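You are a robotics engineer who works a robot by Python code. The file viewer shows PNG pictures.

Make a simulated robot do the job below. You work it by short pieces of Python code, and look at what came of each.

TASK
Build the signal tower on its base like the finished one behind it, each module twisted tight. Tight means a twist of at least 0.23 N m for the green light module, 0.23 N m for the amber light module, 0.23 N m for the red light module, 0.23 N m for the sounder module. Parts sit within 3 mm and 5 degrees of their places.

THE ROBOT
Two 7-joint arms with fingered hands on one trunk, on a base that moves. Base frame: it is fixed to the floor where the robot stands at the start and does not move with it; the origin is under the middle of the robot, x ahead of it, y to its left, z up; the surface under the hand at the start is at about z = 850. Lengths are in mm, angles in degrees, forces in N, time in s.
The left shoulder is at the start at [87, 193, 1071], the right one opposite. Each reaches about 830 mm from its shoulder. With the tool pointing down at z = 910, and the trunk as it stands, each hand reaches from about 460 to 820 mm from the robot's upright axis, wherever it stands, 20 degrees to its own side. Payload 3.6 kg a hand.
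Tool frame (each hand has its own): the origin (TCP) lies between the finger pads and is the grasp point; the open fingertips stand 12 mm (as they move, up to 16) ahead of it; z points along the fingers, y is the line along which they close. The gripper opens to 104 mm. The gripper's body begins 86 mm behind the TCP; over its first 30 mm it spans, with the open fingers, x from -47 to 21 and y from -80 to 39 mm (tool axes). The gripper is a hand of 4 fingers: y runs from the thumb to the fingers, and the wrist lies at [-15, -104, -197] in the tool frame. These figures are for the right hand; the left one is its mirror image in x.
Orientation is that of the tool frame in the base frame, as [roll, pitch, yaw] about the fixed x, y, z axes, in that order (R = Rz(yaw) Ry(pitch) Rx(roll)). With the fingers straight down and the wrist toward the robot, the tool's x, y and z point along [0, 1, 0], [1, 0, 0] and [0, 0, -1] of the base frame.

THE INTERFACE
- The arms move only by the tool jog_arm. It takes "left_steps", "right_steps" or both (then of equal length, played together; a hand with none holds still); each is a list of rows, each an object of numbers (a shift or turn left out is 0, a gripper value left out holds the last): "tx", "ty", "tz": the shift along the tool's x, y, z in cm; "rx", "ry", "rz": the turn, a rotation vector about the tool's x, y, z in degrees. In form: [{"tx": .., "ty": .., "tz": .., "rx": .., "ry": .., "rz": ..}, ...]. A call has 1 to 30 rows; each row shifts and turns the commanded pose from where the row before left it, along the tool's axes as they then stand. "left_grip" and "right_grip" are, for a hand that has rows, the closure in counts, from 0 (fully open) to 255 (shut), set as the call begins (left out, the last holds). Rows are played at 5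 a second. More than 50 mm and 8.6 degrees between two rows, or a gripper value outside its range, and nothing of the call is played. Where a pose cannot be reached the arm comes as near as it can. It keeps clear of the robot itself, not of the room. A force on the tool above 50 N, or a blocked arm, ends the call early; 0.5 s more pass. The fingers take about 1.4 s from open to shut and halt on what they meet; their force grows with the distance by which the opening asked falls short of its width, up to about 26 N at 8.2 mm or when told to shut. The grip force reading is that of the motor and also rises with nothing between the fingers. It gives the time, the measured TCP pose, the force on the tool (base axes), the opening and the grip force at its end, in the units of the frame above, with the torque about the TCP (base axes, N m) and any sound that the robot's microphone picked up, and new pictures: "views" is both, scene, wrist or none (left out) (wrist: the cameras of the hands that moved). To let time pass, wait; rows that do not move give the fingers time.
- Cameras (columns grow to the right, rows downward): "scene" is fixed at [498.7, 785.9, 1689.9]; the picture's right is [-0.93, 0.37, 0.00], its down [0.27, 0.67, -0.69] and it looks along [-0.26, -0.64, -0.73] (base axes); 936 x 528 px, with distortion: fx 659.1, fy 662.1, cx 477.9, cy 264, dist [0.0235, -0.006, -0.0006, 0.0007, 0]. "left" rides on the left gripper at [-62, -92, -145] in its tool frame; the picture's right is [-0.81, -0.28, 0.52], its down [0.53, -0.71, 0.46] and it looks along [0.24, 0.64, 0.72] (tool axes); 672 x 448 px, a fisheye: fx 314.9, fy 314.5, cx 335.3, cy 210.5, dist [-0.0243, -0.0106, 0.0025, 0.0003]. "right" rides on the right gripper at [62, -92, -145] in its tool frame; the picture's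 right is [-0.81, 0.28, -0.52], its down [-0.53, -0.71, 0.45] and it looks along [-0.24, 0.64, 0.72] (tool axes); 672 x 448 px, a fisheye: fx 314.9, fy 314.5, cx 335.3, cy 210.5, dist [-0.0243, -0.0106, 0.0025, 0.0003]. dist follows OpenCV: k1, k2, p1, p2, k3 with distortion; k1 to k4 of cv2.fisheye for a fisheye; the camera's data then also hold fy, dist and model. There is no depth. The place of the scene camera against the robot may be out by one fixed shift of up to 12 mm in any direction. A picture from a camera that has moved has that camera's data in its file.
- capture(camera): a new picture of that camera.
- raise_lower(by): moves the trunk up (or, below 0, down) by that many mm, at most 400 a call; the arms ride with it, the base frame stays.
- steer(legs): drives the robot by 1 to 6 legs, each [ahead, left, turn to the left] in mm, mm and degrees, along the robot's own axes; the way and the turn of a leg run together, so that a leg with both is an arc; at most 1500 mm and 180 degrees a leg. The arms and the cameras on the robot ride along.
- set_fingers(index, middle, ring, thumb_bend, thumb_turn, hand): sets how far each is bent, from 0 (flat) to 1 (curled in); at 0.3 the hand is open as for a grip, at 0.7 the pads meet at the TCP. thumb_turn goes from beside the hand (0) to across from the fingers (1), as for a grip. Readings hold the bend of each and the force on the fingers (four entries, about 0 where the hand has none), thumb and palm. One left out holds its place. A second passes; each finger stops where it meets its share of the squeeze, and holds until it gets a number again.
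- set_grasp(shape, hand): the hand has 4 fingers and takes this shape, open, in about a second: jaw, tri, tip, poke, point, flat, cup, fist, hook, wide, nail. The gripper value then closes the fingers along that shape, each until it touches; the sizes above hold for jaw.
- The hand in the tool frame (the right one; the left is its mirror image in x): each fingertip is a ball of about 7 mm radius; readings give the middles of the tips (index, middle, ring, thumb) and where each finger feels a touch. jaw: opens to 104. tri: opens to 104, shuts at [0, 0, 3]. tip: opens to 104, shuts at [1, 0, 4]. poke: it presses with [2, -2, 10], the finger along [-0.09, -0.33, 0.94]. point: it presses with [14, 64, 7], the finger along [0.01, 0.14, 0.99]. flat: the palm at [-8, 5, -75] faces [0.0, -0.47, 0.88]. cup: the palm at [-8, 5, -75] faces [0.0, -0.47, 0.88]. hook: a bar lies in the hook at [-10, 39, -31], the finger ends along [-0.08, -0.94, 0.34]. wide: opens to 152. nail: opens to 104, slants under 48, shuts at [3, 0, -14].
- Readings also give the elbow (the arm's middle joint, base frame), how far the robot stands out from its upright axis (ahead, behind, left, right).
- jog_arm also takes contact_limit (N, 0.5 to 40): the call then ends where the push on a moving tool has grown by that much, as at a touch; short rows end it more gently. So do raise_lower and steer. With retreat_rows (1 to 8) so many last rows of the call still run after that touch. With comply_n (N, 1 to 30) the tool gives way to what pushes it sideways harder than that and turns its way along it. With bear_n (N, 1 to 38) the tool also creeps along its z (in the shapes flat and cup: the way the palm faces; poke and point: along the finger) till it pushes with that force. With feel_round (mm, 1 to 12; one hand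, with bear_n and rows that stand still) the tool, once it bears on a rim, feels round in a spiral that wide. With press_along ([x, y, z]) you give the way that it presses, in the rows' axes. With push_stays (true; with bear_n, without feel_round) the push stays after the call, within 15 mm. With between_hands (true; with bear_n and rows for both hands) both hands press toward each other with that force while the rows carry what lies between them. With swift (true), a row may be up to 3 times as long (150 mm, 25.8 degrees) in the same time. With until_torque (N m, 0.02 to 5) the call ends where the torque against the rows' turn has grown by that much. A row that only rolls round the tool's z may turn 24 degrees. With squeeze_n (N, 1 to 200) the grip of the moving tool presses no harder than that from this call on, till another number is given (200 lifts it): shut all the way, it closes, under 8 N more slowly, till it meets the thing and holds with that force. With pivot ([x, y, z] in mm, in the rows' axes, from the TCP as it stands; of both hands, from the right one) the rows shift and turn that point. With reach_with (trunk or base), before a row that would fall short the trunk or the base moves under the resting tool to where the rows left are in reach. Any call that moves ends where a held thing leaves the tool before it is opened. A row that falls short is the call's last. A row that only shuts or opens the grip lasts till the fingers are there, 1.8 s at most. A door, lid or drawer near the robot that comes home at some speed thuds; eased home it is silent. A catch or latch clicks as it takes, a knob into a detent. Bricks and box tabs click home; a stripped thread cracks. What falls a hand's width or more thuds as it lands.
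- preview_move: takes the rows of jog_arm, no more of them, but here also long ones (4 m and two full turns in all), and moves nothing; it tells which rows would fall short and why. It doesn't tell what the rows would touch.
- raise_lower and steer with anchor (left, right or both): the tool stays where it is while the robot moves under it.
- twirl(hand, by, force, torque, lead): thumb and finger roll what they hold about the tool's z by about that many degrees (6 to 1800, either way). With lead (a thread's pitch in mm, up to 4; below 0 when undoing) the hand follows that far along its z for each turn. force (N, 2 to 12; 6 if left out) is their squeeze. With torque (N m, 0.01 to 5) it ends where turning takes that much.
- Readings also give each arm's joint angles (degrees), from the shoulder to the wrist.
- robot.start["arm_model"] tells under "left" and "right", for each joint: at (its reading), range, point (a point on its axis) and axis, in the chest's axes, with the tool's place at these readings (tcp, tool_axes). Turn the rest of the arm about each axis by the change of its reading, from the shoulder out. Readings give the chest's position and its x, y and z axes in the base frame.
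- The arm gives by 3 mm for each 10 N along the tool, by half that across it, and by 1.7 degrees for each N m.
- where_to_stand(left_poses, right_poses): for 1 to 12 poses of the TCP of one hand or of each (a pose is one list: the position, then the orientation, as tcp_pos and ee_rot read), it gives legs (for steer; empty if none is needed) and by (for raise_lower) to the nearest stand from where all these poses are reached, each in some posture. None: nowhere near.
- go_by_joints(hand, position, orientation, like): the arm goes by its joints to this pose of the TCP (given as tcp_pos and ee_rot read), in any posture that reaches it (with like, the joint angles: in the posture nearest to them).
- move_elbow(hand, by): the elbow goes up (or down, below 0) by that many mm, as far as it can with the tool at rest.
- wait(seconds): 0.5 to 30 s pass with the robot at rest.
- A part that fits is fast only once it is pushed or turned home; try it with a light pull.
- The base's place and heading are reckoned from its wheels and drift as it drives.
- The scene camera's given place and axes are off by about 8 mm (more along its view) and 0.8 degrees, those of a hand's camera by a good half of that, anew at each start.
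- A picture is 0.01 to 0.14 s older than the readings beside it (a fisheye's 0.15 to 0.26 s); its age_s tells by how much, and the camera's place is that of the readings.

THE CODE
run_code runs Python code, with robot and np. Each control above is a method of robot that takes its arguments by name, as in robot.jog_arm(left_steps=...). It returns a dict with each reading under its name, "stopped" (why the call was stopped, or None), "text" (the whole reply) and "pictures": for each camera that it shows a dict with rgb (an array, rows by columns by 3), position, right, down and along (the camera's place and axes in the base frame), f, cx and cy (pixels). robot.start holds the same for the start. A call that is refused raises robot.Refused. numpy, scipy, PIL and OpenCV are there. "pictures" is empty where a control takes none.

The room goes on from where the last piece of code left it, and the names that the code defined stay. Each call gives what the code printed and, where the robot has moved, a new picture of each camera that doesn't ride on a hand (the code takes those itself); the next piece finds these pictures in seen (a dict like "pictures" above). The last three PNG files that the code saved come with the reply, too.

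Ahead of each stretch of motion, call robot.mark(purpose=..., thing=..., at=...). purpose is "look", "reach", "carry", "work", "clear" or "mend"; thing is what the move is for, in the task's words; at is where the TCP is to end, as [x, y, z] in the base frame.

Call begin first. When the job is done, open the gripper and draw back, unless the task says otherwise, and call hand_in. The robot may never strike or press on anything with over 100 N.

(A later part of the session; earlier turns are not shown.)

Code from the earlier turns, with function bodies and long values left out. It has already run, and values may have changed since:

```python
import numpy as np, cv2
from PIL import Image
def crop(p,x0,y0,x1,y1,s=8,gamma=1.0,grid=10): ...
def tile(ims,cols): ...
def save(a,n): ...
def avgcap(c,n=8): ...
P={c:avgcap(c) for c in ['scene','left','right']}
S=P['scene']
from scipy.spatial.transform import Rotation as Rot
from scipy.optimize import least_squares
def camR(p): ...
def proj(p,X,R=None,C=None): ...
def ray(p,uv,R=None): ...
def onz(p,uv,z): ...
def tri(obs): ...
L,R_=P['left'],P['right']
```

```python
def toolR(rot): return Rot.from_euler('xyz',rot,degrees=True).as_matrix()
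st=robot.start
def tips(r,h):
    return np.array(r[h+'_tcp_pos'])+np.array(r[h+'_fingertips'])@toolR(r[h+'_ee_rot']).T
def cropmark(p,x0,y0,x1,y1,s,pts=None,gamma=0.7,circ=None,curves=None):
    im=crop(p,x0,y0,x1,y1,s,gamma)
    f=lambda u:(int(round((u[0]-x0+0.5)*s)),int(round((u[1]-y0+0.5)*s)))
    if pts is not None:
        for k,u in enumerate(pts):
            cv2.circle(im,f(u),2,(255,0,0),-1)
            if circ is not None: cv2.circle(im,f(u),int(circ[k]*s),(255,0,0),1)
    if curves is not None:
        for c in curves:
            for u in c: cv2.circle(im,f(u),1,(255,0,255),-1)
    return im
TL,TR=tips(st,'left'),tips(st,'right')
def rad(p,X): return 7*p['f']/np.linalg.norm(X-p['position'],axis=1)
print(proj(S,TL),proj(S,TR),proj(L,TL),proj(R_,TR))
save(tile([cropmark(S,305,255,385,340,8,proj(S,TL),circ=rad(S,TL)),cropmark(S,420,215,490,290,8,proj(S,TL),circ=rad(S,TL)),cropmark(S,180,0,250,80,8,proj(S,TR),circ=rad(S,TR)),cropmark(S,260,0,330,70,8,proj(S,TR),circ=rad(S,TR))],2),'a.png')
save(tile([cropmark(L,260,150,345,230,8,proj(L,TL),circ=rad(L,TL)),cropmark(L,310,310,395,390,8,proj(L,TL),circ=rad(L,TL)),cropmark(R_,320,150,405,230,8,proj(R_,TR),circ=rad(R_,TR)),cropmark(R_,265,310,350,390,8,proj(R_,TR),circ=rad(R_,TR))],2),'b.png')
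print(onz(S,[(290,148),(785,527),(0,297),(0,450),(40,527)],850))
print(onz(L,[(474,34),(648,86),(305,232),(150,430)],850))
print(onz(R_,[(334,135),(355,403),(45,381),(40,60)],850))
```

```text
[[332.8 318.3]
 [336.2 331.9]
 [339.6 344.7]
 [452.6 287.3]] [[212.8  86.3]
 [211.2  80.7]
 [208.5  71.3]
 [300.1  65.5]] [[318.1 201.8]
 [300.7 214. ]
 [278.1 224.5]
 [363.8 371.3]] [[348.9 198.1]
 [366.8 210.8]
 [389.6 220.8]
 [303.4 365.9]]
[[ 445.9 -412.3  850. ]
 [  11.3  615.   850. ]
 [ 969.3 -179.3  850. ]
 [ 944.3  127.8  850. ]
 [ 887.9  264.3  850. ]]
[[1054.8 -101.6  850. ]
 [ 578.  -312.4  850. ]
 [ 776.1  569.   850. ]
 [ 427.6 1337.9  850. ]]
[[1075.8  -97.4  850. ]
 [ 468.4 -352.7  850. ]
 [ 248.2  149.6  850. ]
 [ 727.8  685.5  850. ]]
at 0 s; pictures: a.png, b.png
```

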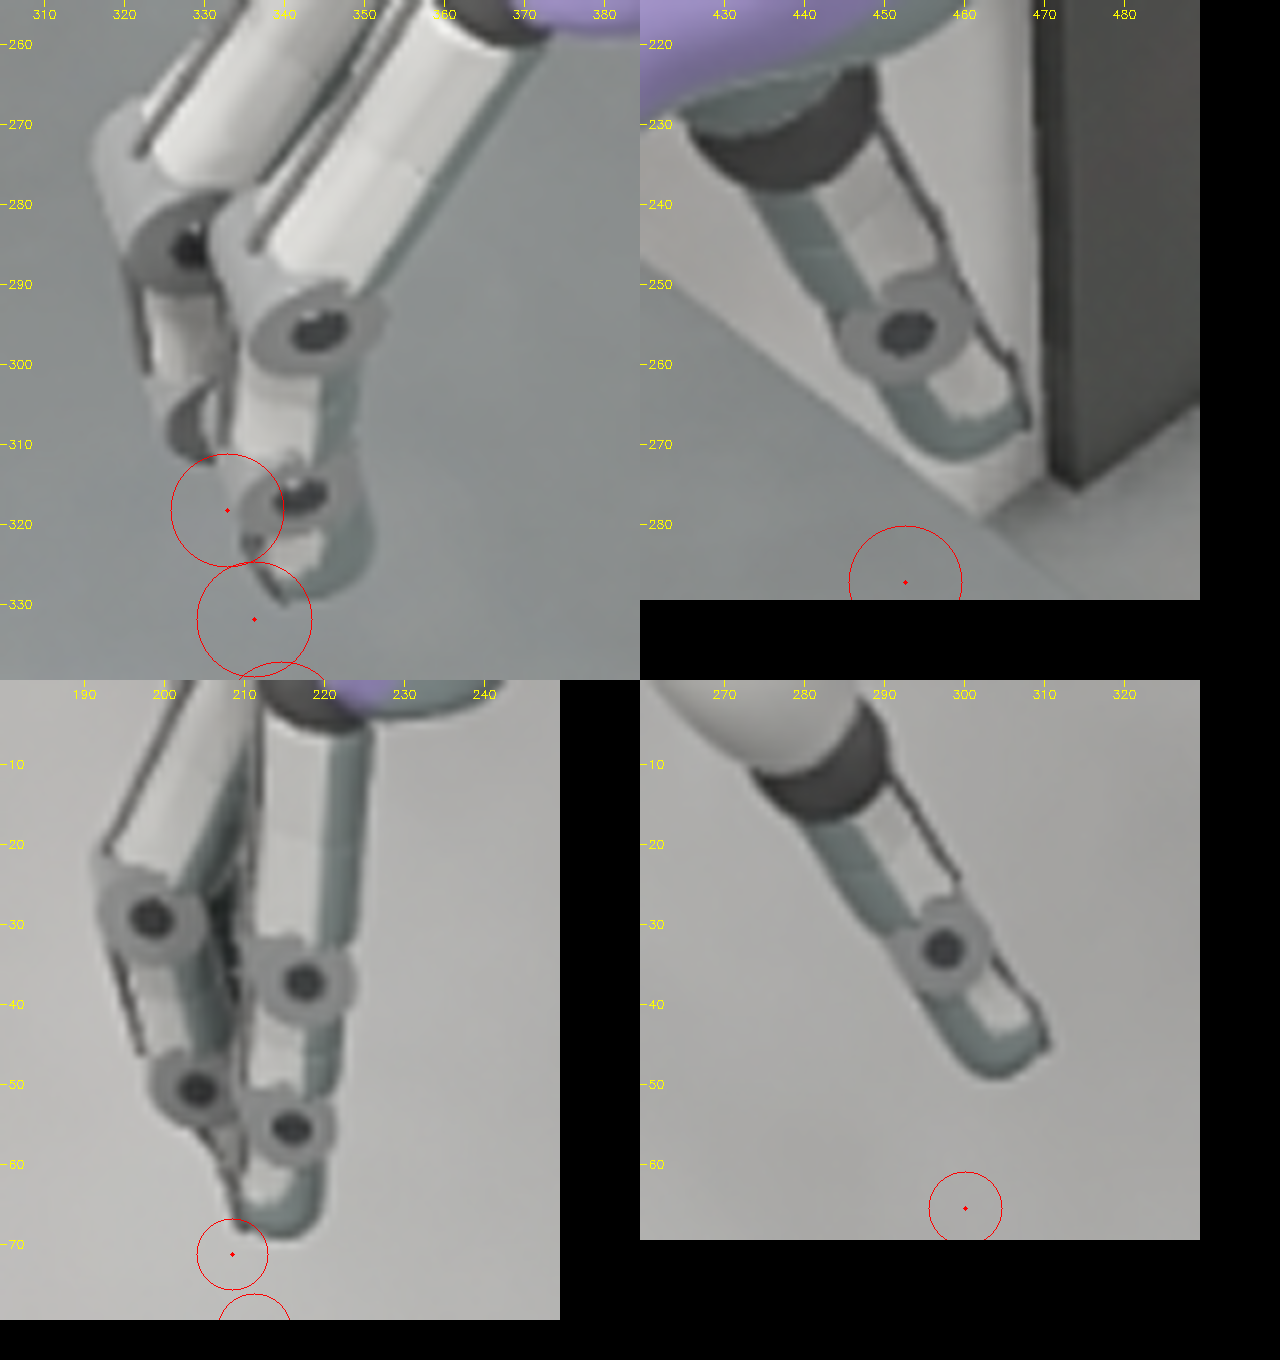

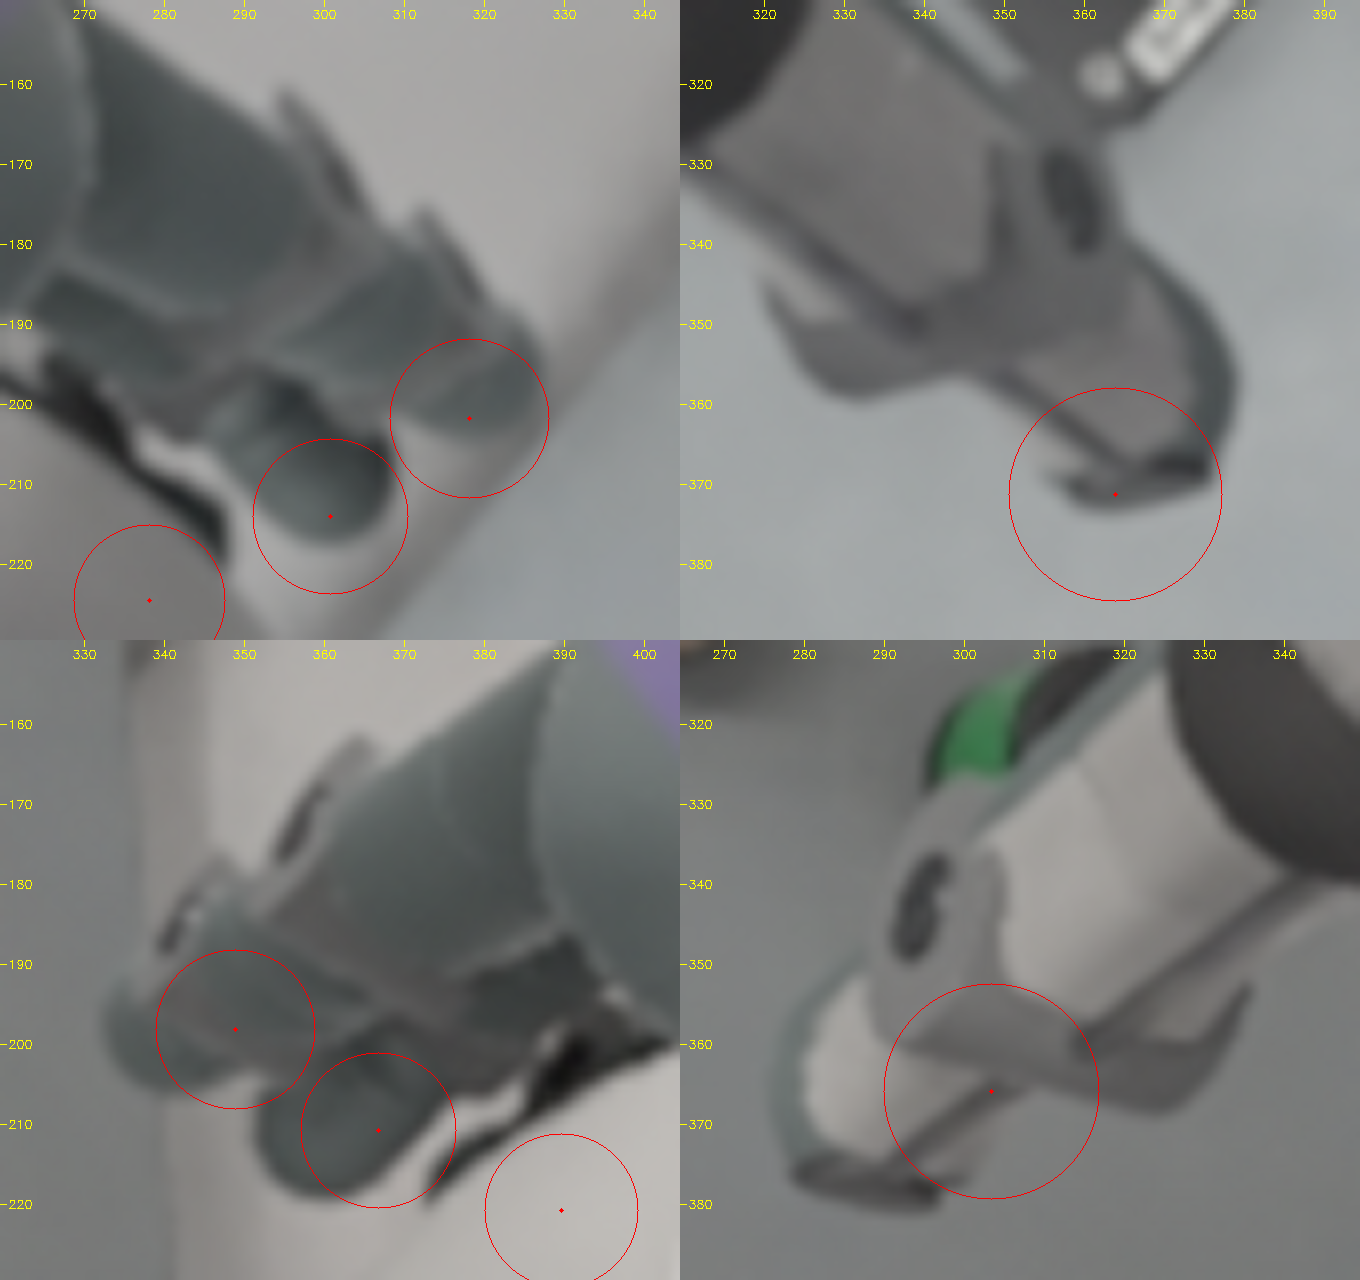

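```python
def view(p,cam,r=None):
    v=dict(p); v['cam']=cam
    if cam!='scene':
        v['T']=np.array(r[cam+'_tcp_pos']); v['RT']=toolR(r[cam+'_ee_rot'])
    return v
V={'S0':view(S,'scene'),'L0':view(L,'left',st),'R0':view(R_,'right',st)}
CAL={c:np.zeros(6) for c in ['scene','left','right']}
def campose(v,cal=None):
    c=(cal or CAL)[v['cam']]; R0=camR(v)
    return R0@Rot.from_rotvec(np.radians(c[3:])).as_matrix(), np.array(v['position'])+R0@c[:3]
def pj(v,X,cal=None):
    R,C=campose(v,cal); return proj(v,X,R,C)
def bz(v,uv,z):
    R,C=campose(v); d=ray(v,uv,R); return C+d*((z-C[2])/d[:,2])[:,None]
OBS=[('S0','base',(415.5,358.5),.5),('L0','base',(499.3,305.8),.5),('R0','base',(4.5,223.5),1.5),
('S0','red',(259.5,357.5),.5),('L0','red',(498,173),.5),('R0','red',(130,187.5),.5),
('S0','amber',(244.6,223.3),.5),('L0','amber',(605.3,104),.7),('R0','amber',(268.2,291),.5),
('S0','green',(239.5,183.8),.5),('L0','green',(631.5,84.7),.7),
('S0','sA',(390.8,397.8),.4),('R0','sA',(41,236),.4),('S0','sB',(418.6,424.8),.4),('L0','sB',(476,321.5),.4),
('S0','sC',(450.8,398),.4),('L0','sC',(504.3,343.8),.4),('R0','sC',(8,261),.4),('L0','sD',(528,311.5),.4),('R0','sD',(33,270),.4),
('S0','c1',(290.5,148),.7),('R0','c1',(355,403.5),.7),('L0','c2',(474,34),2),('R0','c2',(334,135),2)]
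FIX=[('S0',TL[2],(344,323),1.5),('S0',TL[3],(459.8,265),1.5),('S0',TR[0],(214.5,64.3),1.2),('S0',TR[3],(304.5,44.5),1.2),
('L0',TL[0],(318.5,195.5),2),('L0',TL[1],(300,208.5),2),('L0',TL[3],(366,358),3),('R0',TR[0],(341.5,197.5),2),('R0',TR[1],(360.5,210.5),2),('R0',TR[3],(289,366),3)]
names=sorted({o[1] for o in OBS})
X0=np.array([tri([(V[o[0]],o[2]) for o in OBS if o[1]==n])[0] for n in names])
def unpack(x): return {'scene':x[:6],'left':x[6:12],'right':x[12:18]},dict(zip(names,x[18:].reshape(-1,3)))
def res(x):
    cal,X=unpack(x); r=[]
    for v,n,uv,s in OBS: r+=list((pj(V[v],X[n],cal)[0]-uv)/s)
    for v,Xk,uv,s in FIX: r+=list((pj(V[v],Xk,cal)[0]-uv)/s)
    r+=list(cal['scene']/[10,10,14,.8,.8,.8])
    for h in['left','right']: r+=list(cal[h]/[4,4,5,.5,.5,.5])
    r+=[(X['red'][2]-X['amber'][2])/.5,(X['red'][2]-X['green'][2])/.5,(X['c1'][2]-X['c2'][2])/3]
    r+=[(X['sA'][2]-X[k][2])/.3 for k in['sB','sC','sD']]
    r+=list(((X['sA']+X['sC']-X['sB']-X['sD'])[:2])/.3)+list(((X['sA']+X['sC'])/2-X['base'])[:2]/.3)
    return np.array(r)
sol=least_squares(res,np.r_[np.zeros(18),X0.ravel()])
CAL,X=unpack(sol.x); sd=np.sqrt(np.diag(np.linalg.inv(sol.jac.T@sol.jac)))
np.set_printoptions(precision=2)
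print(CAL,sol.cost)
for k,n in enumerate(names): print(n,X[n],sd[18+3*k:21+3*k])
print(sol.fun)
for z in (885,895,905): print(bz(V['S0'],(598.3,456.3),z))
```

```text
{'scene': array([-0.4 , 11.3 , 12.66, -0.92, -0.61,  0.15]), 'left': array([-0.93,  3.83, -6.94, -0.11,  0.28,  0.06]), 'right': array([ 6.27, -1.37,  1.3 , -0.5 , -0.34, -0.18])} 11.28649144536133
amber [ 577.4  -108.81  903.72] [1.85 2.35 3.24]
base [400.81 292.95 954.36] [1.38 1.19 2.66]
c1 [ 465.44 -358.09  851.4 ] [2.32 8.14 8.16]
c2 [1055.07 -102.77  851.75] [12.6   6.57  8.55]
green [ 571.64 -215.35  903.75] [2.04 3.13 3.24]
red [596.89 174.52 903.72] [1.81 1.33 3.2 ]
sA [440.31 277.05 857.32] [1.49 1.24 3.47]
sB [416.66 332.18 857.35] [1.51 1.3  3.47]
sC [361.32 308.69 857.27] [1.49 1.29 3.48]
sD [385.01 253.49 857.31] [1.48 1.26 3.47]
[-0.26  0.09  0.56 -0.18 -0.4   0.16 -0.15 -0.29 -0.56  0.   -0.15  0.43  0.3   0.13  0.35 -0.    0.23 -0.37 -0.14  0.25  0.49 -0.03 -0.01  0.1   0.4   0.04
  0.18  0.29  0.02  0.19 -0.13 -0.33 -0.16 -0.16 -0.18 -0.09 -0.03  0.26 -0.31 -0.13 -0.13 -0.13 -0.14  0.06 -1.1  -0.57 -0.25  1.26  0.52  0.05 -0.21  0.25
  0.86  0.42 -0.58 -0.87 -0.05  0.31  0.71 -0.22 -0.85  0.09  0.11 -0.09 -0.26 -0.22  1.01 -0.   -0.04  1.13  0.9  -1.15 -0.76  0.19 -0.23  0.96 -1.39 -0.22
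  0.57  0.11  1.57 -0.34  0.26 -1.   -0.67 -0.36  0.01 -0.06 -0.12 -0.1   0.14  0.04 -0.12  0.2   0.03 -0.26]
[[219.75 474.62 885.  ]]
[[223.29 478.57 895.  ]]
[[226.84 482.51 905.  ]]
at 0 s; pictures: none, as the robot has not moved
```

```python
from scipy.ndimage import map_coordinates, gaussian_filter
def circ(c,r,z,a): return np.c_[c[0]+r*np.cos(a),c[1]+r*np.sin(a),np.full(len(a),z)]
A=np.linspace(0,2*np.pi,60,endpoint=False)
def modcurves(v,c,prof): return [pj(v,circ(c,r,z,A)) for r,z in prof]
prof=[(25,850),(25,854),(25,893),(25,898),(19,898),(19,903.7)]
profb=[(25,919),(25,948.7),(19,948.7),(19,954.4)]
S0=V['S0']
def show(v,c,prof,s=10,half=32,g=0.6):
    cv=modcurves(v,c,prof); m=np.vstack(cv).mean(0).astype(int)
    H,W=v['rgb'].shape[:2]
    return cropmark(v,max(m[0]-half,0),max(m[1]-half,0),min(m[0]+half,W),min(m[1]+half,H),s,gamma=g,curves=cv)
save(tile([show(S0,X['red'],prof),show(S0,X['green'],prof),show(S0,X['base'],profb),show(V['R0'],X['amber'],prof),show(V['R0'],X['red'],prof),show(V['L0'],X['base'],profb)],3),'a.png')
so=bz(S0,(598.3,456.3),892)[0]; print(so)
for k,uv in dict(a=(363.3,275),b=(384.3,293.8),c=(362.3,319.3)).items(): print(bz(V['L0'],uv,857.3))
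sm=(bz(V['L0'],(363.3,275),857.3)[0]+bz(V['L0'],(362.3,319.3),857.3)[0])/2; print('sample',sm)
for z in (1120,1130,1140): print(bz(S0,(297.5,476.5),z))
save(tile([show(S0,so,[(25,850),(25,888),(21,892)])],1),'b.png')
print('edge',bz(S0,[(290.5,148),(785,527)],850))
```

```text
[222.23 477.38 892.  ]
[[594.31 474.35 857.3 ]]
[[539.91 451.04 857.3 ]]
[[516.02 506.39 857.3 ]]
sample [555.16 490.37 857.3 ]
[[ 557.68  486.12 1120.  ]]
[[ 556.61  491.53 1130.  ]]
[[ 555.55  496.94 1140.  ]]
edge [[ 465.28 -359.66  850.  ]
 [  39.32  626.39  850.  ]]
at 0 s; pictures: a.png, b.png
```

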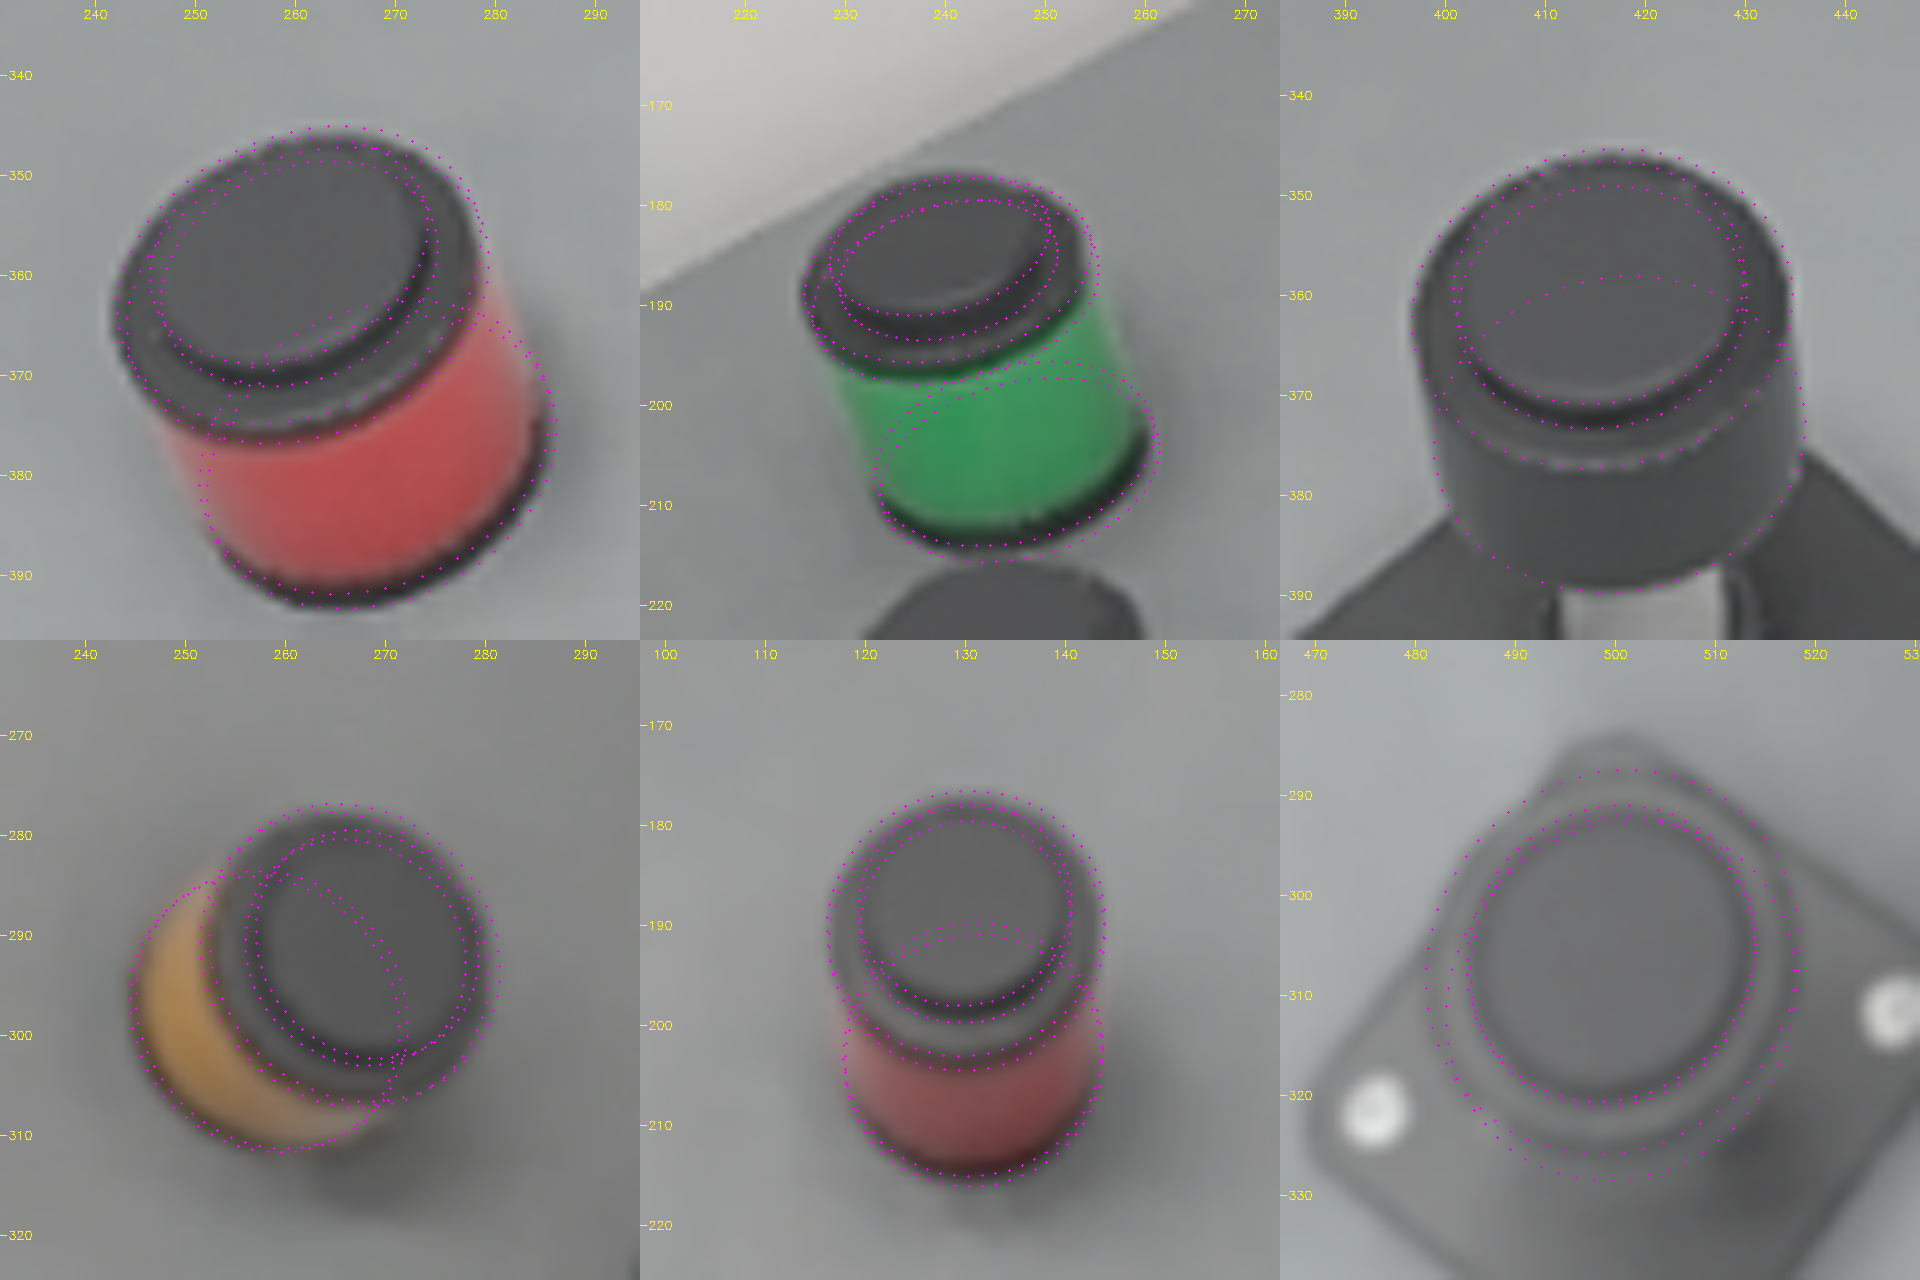

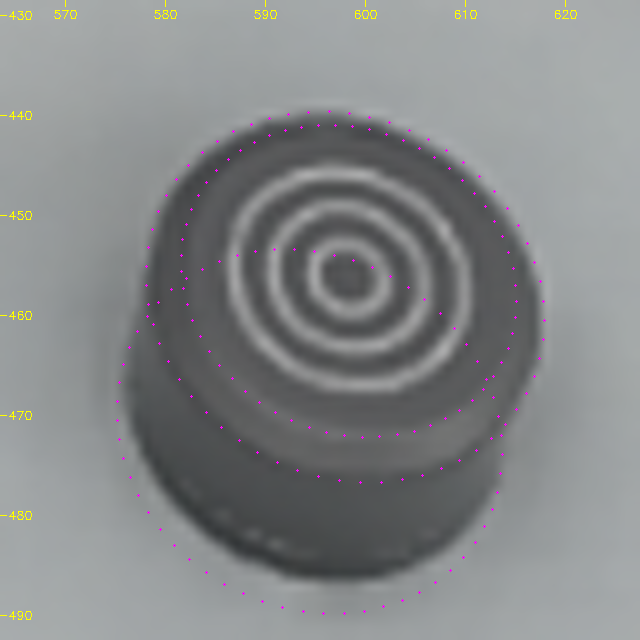

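```python
AM=st['arm_model']
def fk(h,q,chest,full=False):
    m=AM[h]; R=np.eye(3); t=np.zeros(3); pts=[]; axs=[]
    for i in range(7):
        a=np.array(m['axis'][i]); a/=np.linalg.norm(a); p=np.array(m['point'][i])
        pts.append(R@p+t); axs.append(R@a)
        Ri=Rot.from_rotvec(a*np.radians(q[i]-m['at'][i])).as_matrix()
        t=R@(p-Ri@p)+t; R=R@Ri
    cp,cR=chest
    pos=cR@(R@np.array(m['tcp'])+t)+cp; Rt=cR@R@np.array(m['tool_axes']).T
    if full: return pos,Rt,np.array(pts)@cR.T+cp,np.array(axs)@cR.T
    return pos,Rt
def chest_of(r): return np.array(r['chest position']),np.array(r['chest axes']).T
CH=chest_of(st)
for h in['left','right']:
    p,Rt,pts,axs=fk(h,AM[h]['at'],CH,True); print(p,Rot.from_matrix(Rt).as_euler('xyz',degrees=True)); print(pts)
def Rdown(yaw): return toolR([180,0,yaw])
def rows_to(T0,R0,T1,R1,n=1):
    # n equal rows on a straight line with even turn
    rv=Rot.from_matrix(R0.T@R1).as_rotvec(); rows=[]; R=R0.copy()
    for i in range(n):
        d=R.T@(np.array(T1)-T0)/n/10; w=np.degrees(rv)/n
        rows.append(dict(tx=d[0],ty=d[1],tz=d[2],rx=w[0],ry=w[1],rz=w[2])); R=R@Rot.from_rotvec(rv/n).as_matrix()
    return [{k:float(v) for k,v in r.items()} for r in rows]
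def pose(r,h): return np.array(r[h+'_tcp_pos']),toolR(r[h+'_ee_rot'])
for h in ['left','right']:
  for nm,pos in dict(green=[571.6,-215.4,880],amber=[577,-109,880],red=[597,174,880],snd=[220,474,872],b1=[401,293,980],b4=[401,293,1115]).items():
    out=[]
    for yaw in range(0,211,30):
        r=robot.where_to_stand(**{h+'_poses':[pos+[180,0,yaw]]})
        out.append((yaw,r.get('legs'),r.get('by')))
    print(h,nm,out)
print(r)
```

```text
[ 422.92  376.6  1206.54] [179.99  -0.06  89.99]
[[  86.73  124.8  1070.44]
 [  86.73  192.8  1070.44]
 [ 115.06  280.1  1088.78]
 [ 193.58  474.6  1156.3 ]
 [ 240.14  466.   1240.5 ]
 [ 318.45  391.5  1403.85]
 [ 351.56  391.5  1359.9 ]]
[ 480.08  -66.2  1220.13] [179.93   0.    90.  ]
[[  86.73 -124.4  1070.44]
 [  86.73 -192.4  1070.44]
 [ 159.39 -231.9  1114.25]
 [ 331.24 -300.7  1233.75]
 [ 360.78 -238.8  1301.84]
 [ 375.36  -81.2  1417.24]
 [ 408.52  -81.2  1373.37]]
left green [(0, [[75.0, -75.0, 0.0]], 0.0), (30, [[75.0, 0.0, 0.0]], 0.0), (60, [[75.0, 0.0, 0.0]], 0.0), (90, [[75.0, -75.0, 0.0]], 0.0), (120, [[75.0, -75.0, 0.0]], 0.0), (150, [[75.0, -150.0, 0.0]], 0.0), (180, [[150.0, -150.0, 0.0]], 0.0), (210, [[225.0, -150.0, 0.0]], 0.0)]
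left amber [(0, [[75.0, 0.0, 0.0]], 0.0), (30, [[75.0, 0.0, 0.0]], 0.0), (60, [], 0.0), (90, [], 0.0), (120, [[0.0, -75.0, 0.0]], 0.0), (150, [[75.0, -75.0, 0.0]], 0.0), (180, [[75.0, -150.0, 0.0]], 0.0), (210, [[150.0, -150.0, 0.0]], 0.0)]
left red [(0, [[75.0, 0.0, 0.0]], 0.0), (30, [], 0.0), (60, [], 0.0), (90, [], 0.0), (120, [], 0.0), (150, [], 0.0), (180, [[75.0, 0.0, 0.0]], 0.0), (210, [[75.0, -75.0, 0.0]], 0.0)]
left snd [(0, [], 0.0), (30, [], 0.0), (60, [], 0.0), (90, [], 0.0), (120, [], 0.0), (150, [[-75.0, 0.0, 0.0]], 0.0), (180, [], 100.0), (210, [], 0.0)]
left b1 [(0, [], 0.0), (30, [], 0.0), (60, [], 0.0), (90, [], 0.0), (120, [], 0.0), (150, [], 0.0), (180, [], 0.0), (210, [], 0.0)]
left b4 [(0, [], 0.0), (30, [], 0.0), (60, [], 0.0), (90, [], 0.0), (120, [], 0.0), (150, [], 0.0), (180, [], 0.0), (210, [], 100.0)]
right green [(0, [], 0.0), (30, [], 0.0), (60, [], 0.0), (90, [], 0.0), (120, [], 0.0), (150, [], 0.0), (180, [[75.0, 0.0, 0.0]], 0.0), (210, [[75.0, -75.0, 0.0]], 0.0)]
right amber [(0, [[75.0, 0.0, 0.0]], 0.0), (30, [], 0.0), (60, [], 0.0), (90, [], 0.0), (120, [], 0.0), (150, [], 0.0), (180, [[75.0, 0.0, 0.0]], 0.0), (210, [[75.0, 0.0, 0.0]], 0.0)]
right red [(0, [[150.0, 150.0, 0.0]], 0.0), (30, [[150.0, 75.0, 0.0]], 0.0), (60, [[75.0, 75.0, 0.0]], 0.0), (90, [[75.0, 0.0, 0.0]], 0.0), (120, [[75.0, 0.0, 0.0]], 0.0), (150, [[75.0, 0.0, 0.0]], 0.0), (180, [[150.0, 0.0, 0.0]], 0.0), (210, [[150.0, 75.0, 0.0]], 0.0)]
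right snd [(0, [[-75.0, 375.0, 0.0]], 0.0), (30, [[-75.0, 375.0, 0.0]], 0.0), (60, [[-150.0, 300.0, 0.0]], 0.0), (90, [[-150.0, 225.0, 0.0]], -100.0), (120, [[-75.0, 225.0, 0.0]], 0.0), (150, [[-75.0, 150.0, 0.0]], 0.0), (180, [[-75.0, 150.0, 0.0]], 0.0), (210, [[0.0, 225.0, 0.0]], 0.0)]
right b1 [(0, [[75.0, 225.0, 0.0]], 0.0), (30, [[75.0, 150.0, 0.0]], 0.0), (60, [[0.0, 150.0, 0.0]], 0.0), (90, [[0.0, 75.0, 0.0]], 0.0), (120, [[0.0, 75.0, 0.0]], 0.0), (150, [], 0.0), (180, [[0.0, 75.0, 0.0]], 0.0), (210, [[75.0, 75.0, 0.0]], 0.0)]
right b4 [(0, [[75.0, 225.0, 0.0]], 100.0), (30, [[75.0, 150.0, 0.0]], 100.0), (60, [[0.0, 150.0, 0.0]], 100.0), (90, [[0.0, 75.0, 0.0]], 100.0), (120, [[0.0, 75.0, 0.0]], 0.0), (150, [[0.0, 75.0, 0.0]], 0.0), (180, [[75.0, 75.0, 0.0]], 0.0), (210, [[75.0, 75.0, 0.0]], 100.0)]
{'stopped': None, 'text': 'legs: [[75.0, 75.0, 0.0]]\nby: 100.0', 'legs': [[75.0, 75.0, 0.0]], 'by': 100.0, 'pictures': {}}
at 0 s; pictures: scene
```

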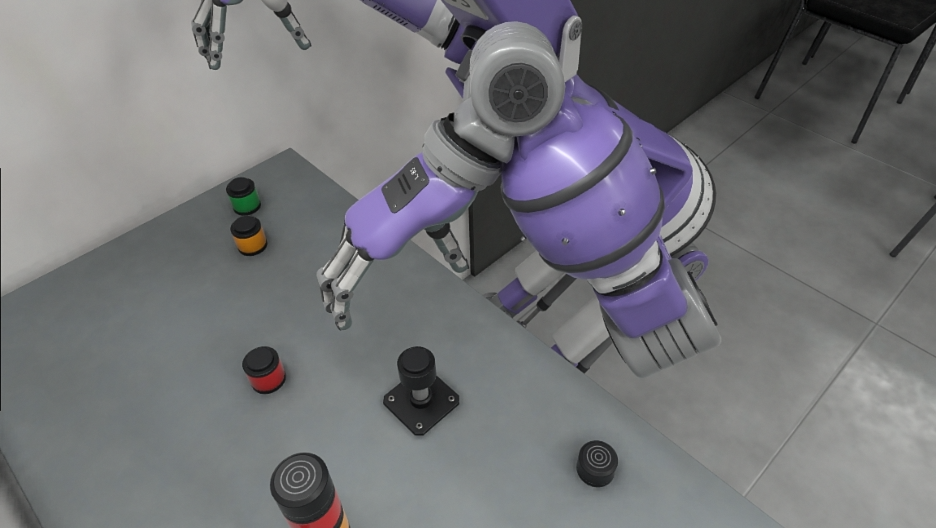

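```python
import time
def ik(h,T,R,q0,chest,w=0.002):
    lo=np.array(AM[h]['range'])[:,0]; hi=np.array(AM[h]['range'])[:,1]
    def f(q):
        p,Rt=fk(h,q,chest); return np.r_[p-T,3*np.degrees(Rot.from_matrix(R.T@Rt).as_rotvec()),w*(q-q0)]
    s=least_squares(f,np.clip(q0,lo+.01,hi-.01),bounds=(lo,hi)); return s.x,np.linalg.norm(s.fun[:6])
TL0,RL0=pose(st,'left'); TR0,RR0=pose(st,'right')
for yaw in (20,35,50,65,80):
    rows=rows_to(TL0,RL0,[520,60,1030],Rdown((90+yaw)/2),4)+rows_to(np.array([520,60,1030.]),Rdown((90+yaw)/2),[571.6,-215.4,960],Rdown(yaw),4)+rows_to(np.array([571.6,-215.4,960]),Rdown(yaw),[571.6,-215.4,880],Rdown(yaw),2)
    r=robot.preview_move(left_steps=rows); print(yaw,r['text'])
    print(ik('left',np.array([571.6,-215.4,880]),Rdown(yaw),np.array([60,0,-30,60,90,-60,0.]),CH))
print(r.keys())
```

```text
20 left hand would fall short: row 7, 8 (row 7: the arm would meet the other arm; short by 7.0 mm and 1.0 degrees; another posture of the arm reaches the last pose; with reach_with the robot looks for a place from which the rows are in reach)
left fingertips at the last pose, as now bent (base frame): [[587.0, -273.0, 876.0], [604.0, -268.0, 875.0], [620.0, -263.0, 879.0], [553.0, -161.0, 877.0]]
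(array([106.17, -12.03, -54.  ,  57.28,  59.87, -74.46, -13.42]), np.float64(8.543123755261499e-05))
35 every row is in reach
left fingertips at the last pose, as now bent (base frame): [[602.0, -267.0, 876.0], [616.0, -258.0, 875.0], [631.0, -249.0, 879.0], [539.0, -168.0, 877.0]]
(array([103.97, -11.37, -55.21,  64.63,  48.33, -76.1 ,   6.45]), np.float64(9.591798941347405e-05))
50 every row is in reach
left fingertips at the last pose, as now bent (base frame): [[614.0, -258.0, 876.0], [625.0, -246.0, 875.0], [637.0, -233.0, 879.0], [528.0, -178.0, 877.0]]
(array([102.51, -12.76, -55.99,  68.24,  37.1 , -80.55,  23.91]), np.float64(0.0001349465203840972))
65 every row is in reach
left fingertips at the last pose, as now bent (base frame): [[623.0, -246.0, 876.0], [631.0, -231.0, 875.0], [639.0, -216.0, 879.0], [520.0, -191.0, 877.0]]
(array([102.31, -15.4 , -57.32,  68.37,  28.04, -86.22,  39.54]), np.float64(0.00016139698180079397))
80 left hand would fall short: row 6, 7, 8, 9, 10 (row 6: the arm would meet the other arm; short by 23.0 mm and 0.0 degrees; another posture of the arm reaches the last pose; with reach_with the robot looks for a place from which the rows are in reach)
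left fingertips at the last pose, as now bent (base frame): [[629.0, -232.0, 876.0], [633.0, -216.0, 875.0], [637.0, -199.0, 879.0], [515.0, -206.0, 877.0]]
(array([103.69, -18.88, -59.41,  65.05,  22.18, -92.01,  54.12]), np.float64(0.00017612625003340232))
dict_keys(['stopped', 'text', 'left hand would fall short', 'left fingertips at the last pose, as now bent (base frame)', 'pictures'])
at 0 s; pictures: scene
```

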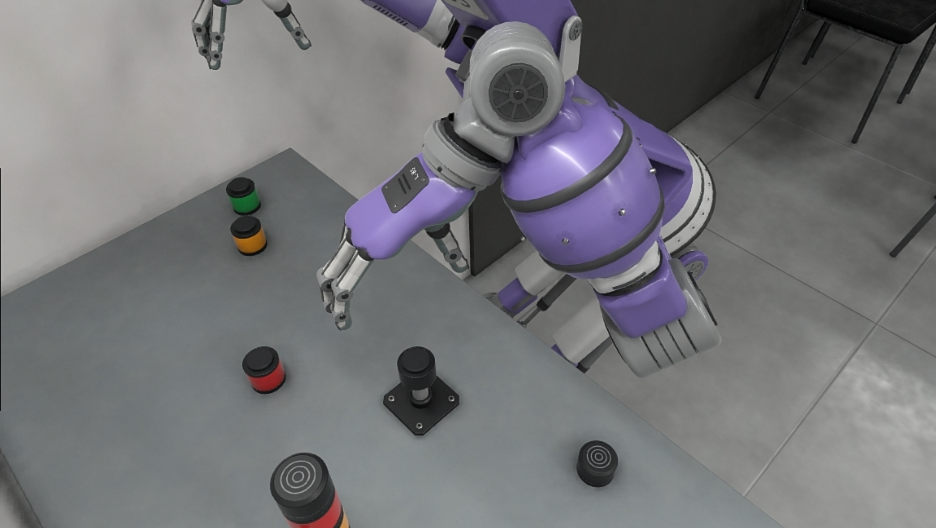

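```python
n_in=np.array([0.918,0.397]); n_l=np.array([-0.397,0.918])
def tf(Xs): Xs=np.atleast_2d(Xs); return np.c_[Xs[:,:2]@n_in,Xs[:,:2]@n_l,Xs[:,2]]
print('wall floor line',tf(bz(V['R0'],[(253,415),(255,446)],0)))
print('dark floor line',tf(bz(S0,[(473,276),(520,245),(670,130),(725,92),(463,279)],0)))
print('table corner',tf(X['c1']),tf(X['c2']),'elbow',tf(st['right_elbow']))
qR=np.array(AM['right']['at'])
def tilt(yaw,pitchup,roll=0):
    return Rdown(yaw)@Rot.from_rotvec(np.radians([-pitchup,roll,0])).as_matrix()
for T,yaw,pu,ro in [([480,-67,1300],90,10,0),([480,-20,1300],110,10,0),([480,0,1310],120,15,0),([450,0,1300],120,15,0),([500,0,1300],125,10,0),([500,0,1300],125,10,15),([500,0,1300],125,10,-15)]:
    Rr=tilt(yaw,pu,ro); q=qR.copy()
    for s in np.linspace(0,1,6)[1:]:
        Ri=RR0@Rot.from_rotvec(s*Rot.from_matrix(RR0.T@Rr).as_rotvec()).as_matrix()
        q,e=ik('right',TR0+s*(np.array(T)-TR0),Ri,q,CH)
    el=fk('right',q,CH,True)[2][3]
    Rc=Rr@RR0.T@camR(R_); Cc=np.array(T)+Rr@RR0.T@(R_['position']-TR0)
    print(T,yaw,pu,ro,'z axis',Rr[:,2],q,round(e,2),'elbow',el,tf(el),'px',proj(R_,[[401,293,950],[401,293,1130]],Rc,Cc).round())
    print('   ',robot.preview_move(right_steps=rows_to(TR0,RR0,T,Rr,4))['text'][:200])
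```

```text
wall floor line [[ 152.54 -563.09    0.  ]
 [   0.76 -561.68    0.  ]]
dark floor line [[ -253.66  -552.41     0.  ]
 [ -473.01  -538.12     0.  ]
 [-1407.74  -545.33     0.  ]
 [-1813.52  -531.09     0.  ]
 [ -220.43  -566.84     0.  ]]
table corner [[ 285.12 -513.51  851.4 ]] [[ 927.75 -513.2   851.75]] elbow [[ 185.06 -406.61 1232.9 ]]
[480, -67, 1300] 90 10 0 z axis [ 0.17 -0.   -0.98] [ 164.29   21.98  -61.94   81.68 -100.91  113.96 -124.22] 0.0 elbow [ 306.79 -285.32 1273.24] [[ 168.36 -383.72 1273.24]] px [[  1. 272.]
 [-37. 201.]]
    every row is in reach
right fingertips at the last pose, as now bent (base frame): [[538.0, -60.0, 1308.0], [539.0, -77.0, 1307.0], [538.0, -94.0, 1311.0], [422.0, -66.0, 1289.0]]
[480, -20, 1300] 110 10 0 z axis [ 0.16  0.06 -0.98] [ 160.43   19.32  -56.72   79.23  -96.73  105.6  -137.12] 0.0 elbow [ 321.43 -272.6  1261.94] [[ 186.85 -377.86 1261.94]] px [[ 52. 238.]
 [ 35. 160.]]
    every row is in reach
right fingertips at the last pose, as now bent (base frame): [[532.0, 6.0, 1308.0], [539.0, -10.0, 1307.0], [544.0, -26.0, 1311.0], [426.0, -39.0, 1289.0]]
[480, 0, 1310] 120 15 0 z axis [ 0.22  0.13 -0.97] [ 158.2    19.57  -53.39   80.6   -96.1    99.15 -143.35] 0.0 elbow [ 327.38 -274.84 1253.41] [[ 191.43 -382.28 1253.41]] px [[ 68. 247.]
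 [ 63. 166.]]
    every row is in reach
right fingertips at the last pose, as now bent (base frame): [[526.0, 34.0, 1323.0], [536.0, 20.0, 1322.0], [544.0, 5.0, 1326.0], [431.0, -27.0, 1294.0]]
[450, 0, 1300] 120 15 0 z axis [ 0.22  0.13 -0.97] [ 157.82   21.46  -51.87   88.25  -94.33  101.15 -137.48] 0.0 elbow [ 325.69 -285.18 1250.65] [[ 185.77 -391.09 1250.65]] px [[ 82. 239.]
 [ 84. 156.]]
    every row is in reach
right fingertips at the last pose, as now bent (base frame): [[497.0, 34.0, 1313.0], [506.0, 20.0, 1312.0], [514.0, 5.0, 1316.0], [401.0, -27.0, 1284.0]]
[500, 0, 1300] 125 10 0 z axis [ 0.14  0.1  -0.98] [ 157.     16.95  -53.75   71.85  -93.55   99.47 -152.91] 0.0 elbow [ 334.17 -260.83 1250.1 ] [[ 203.22 -372.1  1250.1 ]] px [[ 80. 224.]
 [ 75. 145.]]
    every row is in reach
right fingertips at the last pose, as now bent (base frame): [[544.0, 39.0, 1308.0], [555.0, 25.0, 1307.0], [564.0, 11.0, 1311.0], [453.0, -32.0, 1289.0]]
[500, 0, 1300] 125 10 15 z axis [-0.01  0.31 -0.95] [ 151.95   19.19  -48.45   70.58  -88.09   96.6  -147.66] 0.0 elbow [ 344.98 -274.34 1227.86] [[ 207.78 -388.8  1227.86]] px [[124. 273.]
 [103. 200.]]
    every row is in reach
right fingertips at the last pose, as now bent (base frame): [[544.0, 38.0, 1309.0], [555.0, 26.0, 1304.0], [565.0, 11.0, 1304.0], [452.0, -31.0, 1289.0]]
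[500, 0, 1300] 125 10 -15 z axis [ 0.29 -0.11 -0.95] [ 161.11   15.    -59.2    75.04  -99.13  101.39 -157.34] 0.0 elbow [ 324.07 -248.92 1267.07] [[ 198.67 -357.16 1267.07]] px [[ 43. 166.]
 [ 57.  81.]]
    every row is in reach
right fingertips at the last pose, as now bent (base frame): [[544.0, 39.0, 1306.0], [554.0, 26.0, 1310.0], [562.0, 13.0, 1318.0], [454.0, -34.0, 1289.0]]
at 0 s; pictures: scene
```

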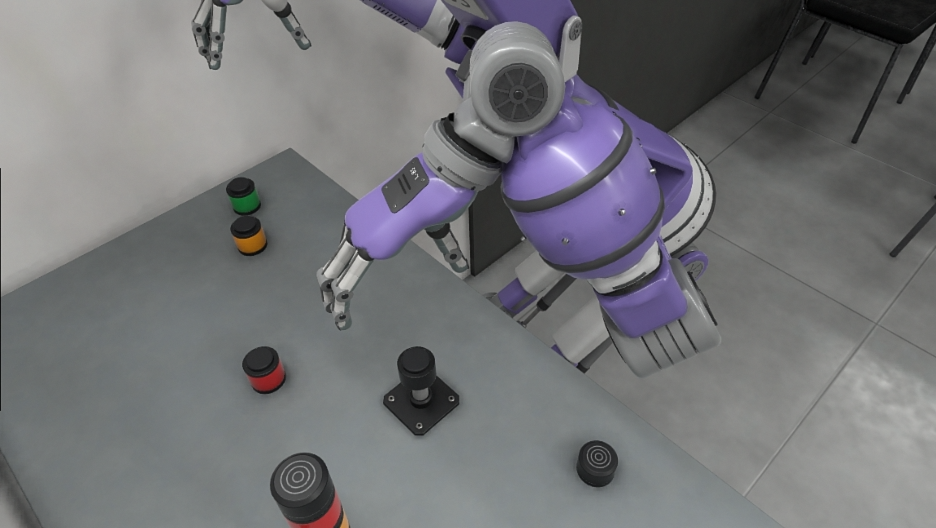

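```python
from scipy.interpolate import CubicSpline, PchipInterpolator
def poses_to_rows(T0,R0,ps):
    rows=[]; T,R=np.array(T0,float),R0
    for Tn,Rn in ps:
        d=R.T@(np.array(Tn)-T)/10; w=np.degrees(Rot.from_matrix(R.T@Rn).as_rotvec())
        rows.append(dict(tx=float(d[0]),ty=float(d[1]),tz=float(d[2]),rx=float(w[0]),ry=float(w[1]),rz=float(w[2]))); T,R=np.array(Tn,float),Rn
    return rows
def ease(n,a=0.3):
    t=(np.arange(n)+0.5)/n; v=np.minimum(1,np.minimum(t,1-t)/a); v=np.sin(v*np.pi/2); return np.cumsum(v)/v.sum()
def path(T0,R0,wps,vmax=42,wmax=7.5,n=None,a=0.25):
    # wps: [x,y,z,yaw], tool down; any tilt at the start is blended out
    y0=np.degrees(np.arctan2(R0[1,0],R0[0,0])); 
    y0+=360*np.round((wps[0][3]-y0)/360)
    E=Rot.from_matrix(Rdown(y0).T@R0).as_rotvec()
    W=np.array([list(T0)+[y0]]+[list(w) for w in wps],float)
    cost=lambda D:np.maximum(np.linalg.norm(D[:,:3],axis=1)/vmax,np.abs(D[:,3])/wmax)
    u=np.r_[0,np.cumsum(cost(np.diff(W,axis=0)))]
    sp=PchipInterpolator(u,W); uu=np.linspace(0,u[-1],600); s=np.r_[0,np.cumsum(cost(np.diff(sp(uu),axis=0)))]
    if n is None:
        n=2
        while np.max(np.diff(np.r_[0,ease(n,a)]))*s[-1]>1: n+=1
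    e=ease(n,a); Q=sp(np.interp(e*s[-1],s,uu))
    return [(q[:3],Rdown(q[3])@Rot.from_rotvec(E*(1-k)).as_matrix()) for q,k in zip(Q,e)]
def line(T0,R0,T1,R1,n,a=0.3):
    rv=Rot.from_matrix(R0.T@R1).as_rotvec()
    return [(T0+(np.array(T1)-T0)*k,R0@Rot.from_rotvec(rv*k).as_matrix()) for k in ease(n,a)]
RPARK=(np.array([480,-50,1305.]),tilt(115,10,5))
seq=[[480,200,1050,78],[545,-20,975,62],[570,-190,955,52],[571,-216,880,52],[571,-216,950,52],[520,-50,965,75],[430,200,1000,130],[401,293,1010,170],[401,293,980,170]]+[[401,293,980,y] for y in range(150,-61,-20)]
rows=poses_to_rows(TL0,RL0,[(w[:3],Rdown(w[3])) for w in seq])
rr=rows_to(TR0,RR0,*RPARK,2)+[{}]*(len(rows)-2)
print(robot.preview_move(left_steps=rows,right_steps=rr)['text'])
for z in (980,1028,1076,1116):
    seq=[[401,293,z,130],[401,293,z,170],[401,293,z,190],[401,293,z,210]]
    print(z,'up',robot.preview_move(left_steps=poses_to_rows(TL0,RL0,[(w[:3],Rdown(w[3])) for w in seq]))['text'][:260])
    seq=[[401,293,z,130],[401,293,z,170]]+[[401,293,z,y] for y in range(150,-61,-20)]
    print(z,'dn',robot.preview_move(left_steps=poses_to_rows(TL0,RL0,[(w[:3],Rdown(w[3])) for w in seq]))['text'][:260])
    q=np.array(AM['left']['at'])
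    for y in (130,170,190,170,130,90,50,10,-30):
        q,e=ik('left',np.array([401,293,z]),Rdown(y),q,CH); print('    ',y,q.round(),round(e,1),fk('left',q,CH,True)[2][3].round())
```

```text
left hand would fall short: row 8 (row 8: joint 1, 6 at its end (1 is at the shoulder); short by 20.0 mm and 8.0 degrees; another posture of the arm reaches the last pose; with reach_with the robot looks for a place from which the rows are in reach)
left fingertips at the last pose, as now bent (base frame): [[354.0, 259.0, 977.0], [364.0, 245.0, 976.0], [374.0, 232.0, 980.0], [447.0, 330.0, 978.0]]
right fingertips at the last pose, as now bent (base frame): [[530.0, -20.0, 1313.0], [538.0, -34.0, 1311.0], [545.0, -50.0, 1314.0], [428.0, -73.0, 1294.0]]
980 up left hand would fall short: row 3, 4 (row 3: joint 1, 6 at its end (1 is at the shoulder); short by 2.0 mm and 10.0 degrees; another posture of the arm reaches the last pose; with reach_with the robot looks for a place from which the rows are in reach)
left fi
980 dn every row is in reach
left fingertips at the last pose, as now bent (base frame): [[353.0, 259.0, 977.0], [364.0, 245.0, 976.0], [374.0, 232.0, 980.0], [447.0, 330.0, 978.0]]
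     130 [ 136.   75.  -75.  142.   75. -112.   97.] 0.0 [ 189.  488. 1100.]
     170 [ 169.   58. -118.  131.   93. -115.  142.] 0.0 [ 227.  445. 1192.]
     190 [ 170.   52. -123.  124.  103. -115.  159.] 5.0 [ 244.  425. 1209.]
     170 [ 170.   58. -119.  131.   93. -115.  142.] 0.0 [ 226.  445. 1194.]
     130 [ 170.   75. -112.  142.   78. -103.  100.] 0.0 [ 170.  487. 1140.]
     90 [ 170.   91. -109.  140.   82.  -84.   49.] 0.0 [ 109.  505. 1080.]
     50 [ 170.   94. -111.  127.  105.  -74.   -4.] 0.0 [  99.  506. 1068.]
     10 [ 164.   84. -112.  111.  129.  -81.  -51.] 0.0 [ 138.  501. 1099.]
     -30 [ 156.   71. -110.   99.  139.  -99.  -87.] 0.0 [ 200.  479. 1129.]
1028 up left hand would fall short: row 2, 3, 4 (row 2: joint 1, 6 at its end (1 is at the shoulder); short by 2.0 mm and 24.0 degrees; another posture of the arm reaches the last pose; with reach_with the robot looks for a place from which the rows are in reach)
left
1028 dn left hand would fall short: row 2, 3 (row 2: joint 1, 6 at its end (1 is at the shoulder); short by 2.0 mm and 24.0 degrees; another posture of the arm reaches the last pose; with reach_with the robot looks for a place from which the rows are in reach)
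left fi
     130 [ 150.   73.  -80.  137.   82. -115.   95.] 0.0 [ 192.  482. 1127.]
     170 [ 170.   60. -112.  127.   94. -115.  136.] 28.3 [ 218.  451. 1190.]
     190 [ 170.   54. -118.  120.  104. -115.  156.] 40.0 [ 239.  430. 1208.]
     170 [ 170.   60. -112.  127.   94. -115.  136.] 28.3 [ 218.  451. 1190.]
     130 [ 170.   73. -102.  137.   85. -109.   96.] 0.0 [ 175.  482. 1152.]
     90 [ 170.   87. -100.  135.   90.  -89.   48.] 0.0 [ 123.  503. 1100.]
     50 [ 168.   90. -101.  123.  111.  -80.   -2.] 0.0 [ 113.  505. 1088.]
     10 [ 161.   81. -102.  107.  132.  -88.  -47.] 0.0 [ 151.  497. 1111.]
     -30 [ 154.   69. -100.   95.  141. -105.  -82.] 0.0 [ 209.  474. 1135.]
1076 up left hand would fall short: row 2, 3, 4 (row 2: joint 1, 6 at its end (1 is at the shoulder); short by 3.0 mm and 36.0 degrees; another posture of the arm reaches the last pose; with reach_with the robot looks for a place from which the rows are in reach)
left
1076 dn left hand would fall short: row 2, 3, 4 (row 2: joint 1, 6 at its end (1 is at the shoulder); short by 3.0 mm and 36.0 degrees; another posture of the arm reaches the last pose; with reach_with the robot looks for a place from which the rows are in reach)
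left
     130 [ 168.   69.  -92.  130.   89. -115.   92.] 0.0 [ 186.  475. 1164.]
     170 [ 170.   64. -104.  124.   95. -115.  128.] 54.0 [ 206.  460. 1183.]
     190 [ 170.   58. -110.  118.  103. -115.  150.] 71.0 [ 225.  443. 1199.]
     170 [ 170.   64. -104.  124.   95. -115.  128.] 54.0 [ 206.  460. 1183.]
     130 [ 170.   69.  -94.  130.   89. -114.   92.] 0.0 [ 184.  475. 1167.]
     90 [169.  82. -91. 129.  95. -95.  47.] 0.0 [ 139.  498. 1122.]
     50 [165.  85. -91. 117. 114. -86.  -1.] 0.0 [ 131.  501. 1108.]
     10 [158.  77. -90. 102. 133. -94. -43.] 0.0 [ 168.  491. 1124.]
     -30 [ 151.   66.  -88.   89.  142. -113.  -76.] 0.0 [ 225.  465. 1141.]
1116 up left hand would fall short: row 1, 2, 3, 4 (row 1: joint 1, 6 at its end (1 is at the shoulder); short by 33.0 mm and 11.0 degrees; the last pose is in reach with the trunk moved by 50.0 mm; with reach_with the robot looks for a place from which the rows are i
1116 dn left hand would fall short: row 1, 2, 3, 4, 5, 13 (row 1: joint 1, 6 at its end (1 is at the shoulder); short by 33.0 mm and 11.0 degrees; another posture of the arm reaches the last pose; with reach_with the robot looks for a place from which the rows are in 
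     130 [ 170.   69.  -89.  125.   91. -115.   87.] 12.7 [ 185.  472. 1172.]
     170 [ 170.   65.  -97.  121.   95. -115.  123.] 72.6 [ 198.  465. 1180.]
     190 [ 170.   61. -103.  116.  102. -115.  146.] 93.3 [ 213.  453. 1191.]
     170 [ 170.   65.  -97.  121.   95. -115.  123.] 72.6 [ 198.  465. 1180.]
     130 [ 170.   69.  -89.  125.   91. -115.   87.] 12.7 [ 185.  472. 1172.]
     90 [ 169.   77.  -85.  122.   98. -100.   46.] 0.0 [ 154.  491. 1140.]
     50 [163.  80. -83. 111. 116. -91.   1.] 0.0 [ 149.  495. 1125.]
     10 [ 155.   73.  -81.   96.  134. -100.  -39.] 0.0 [ 186.  483. 1135.]
     -30 [ 162.   62.  -97.   84.  147. -115.  -77.] 0.0 [ 226.  454. 1173.]
at 0 s; pictures: scene
```

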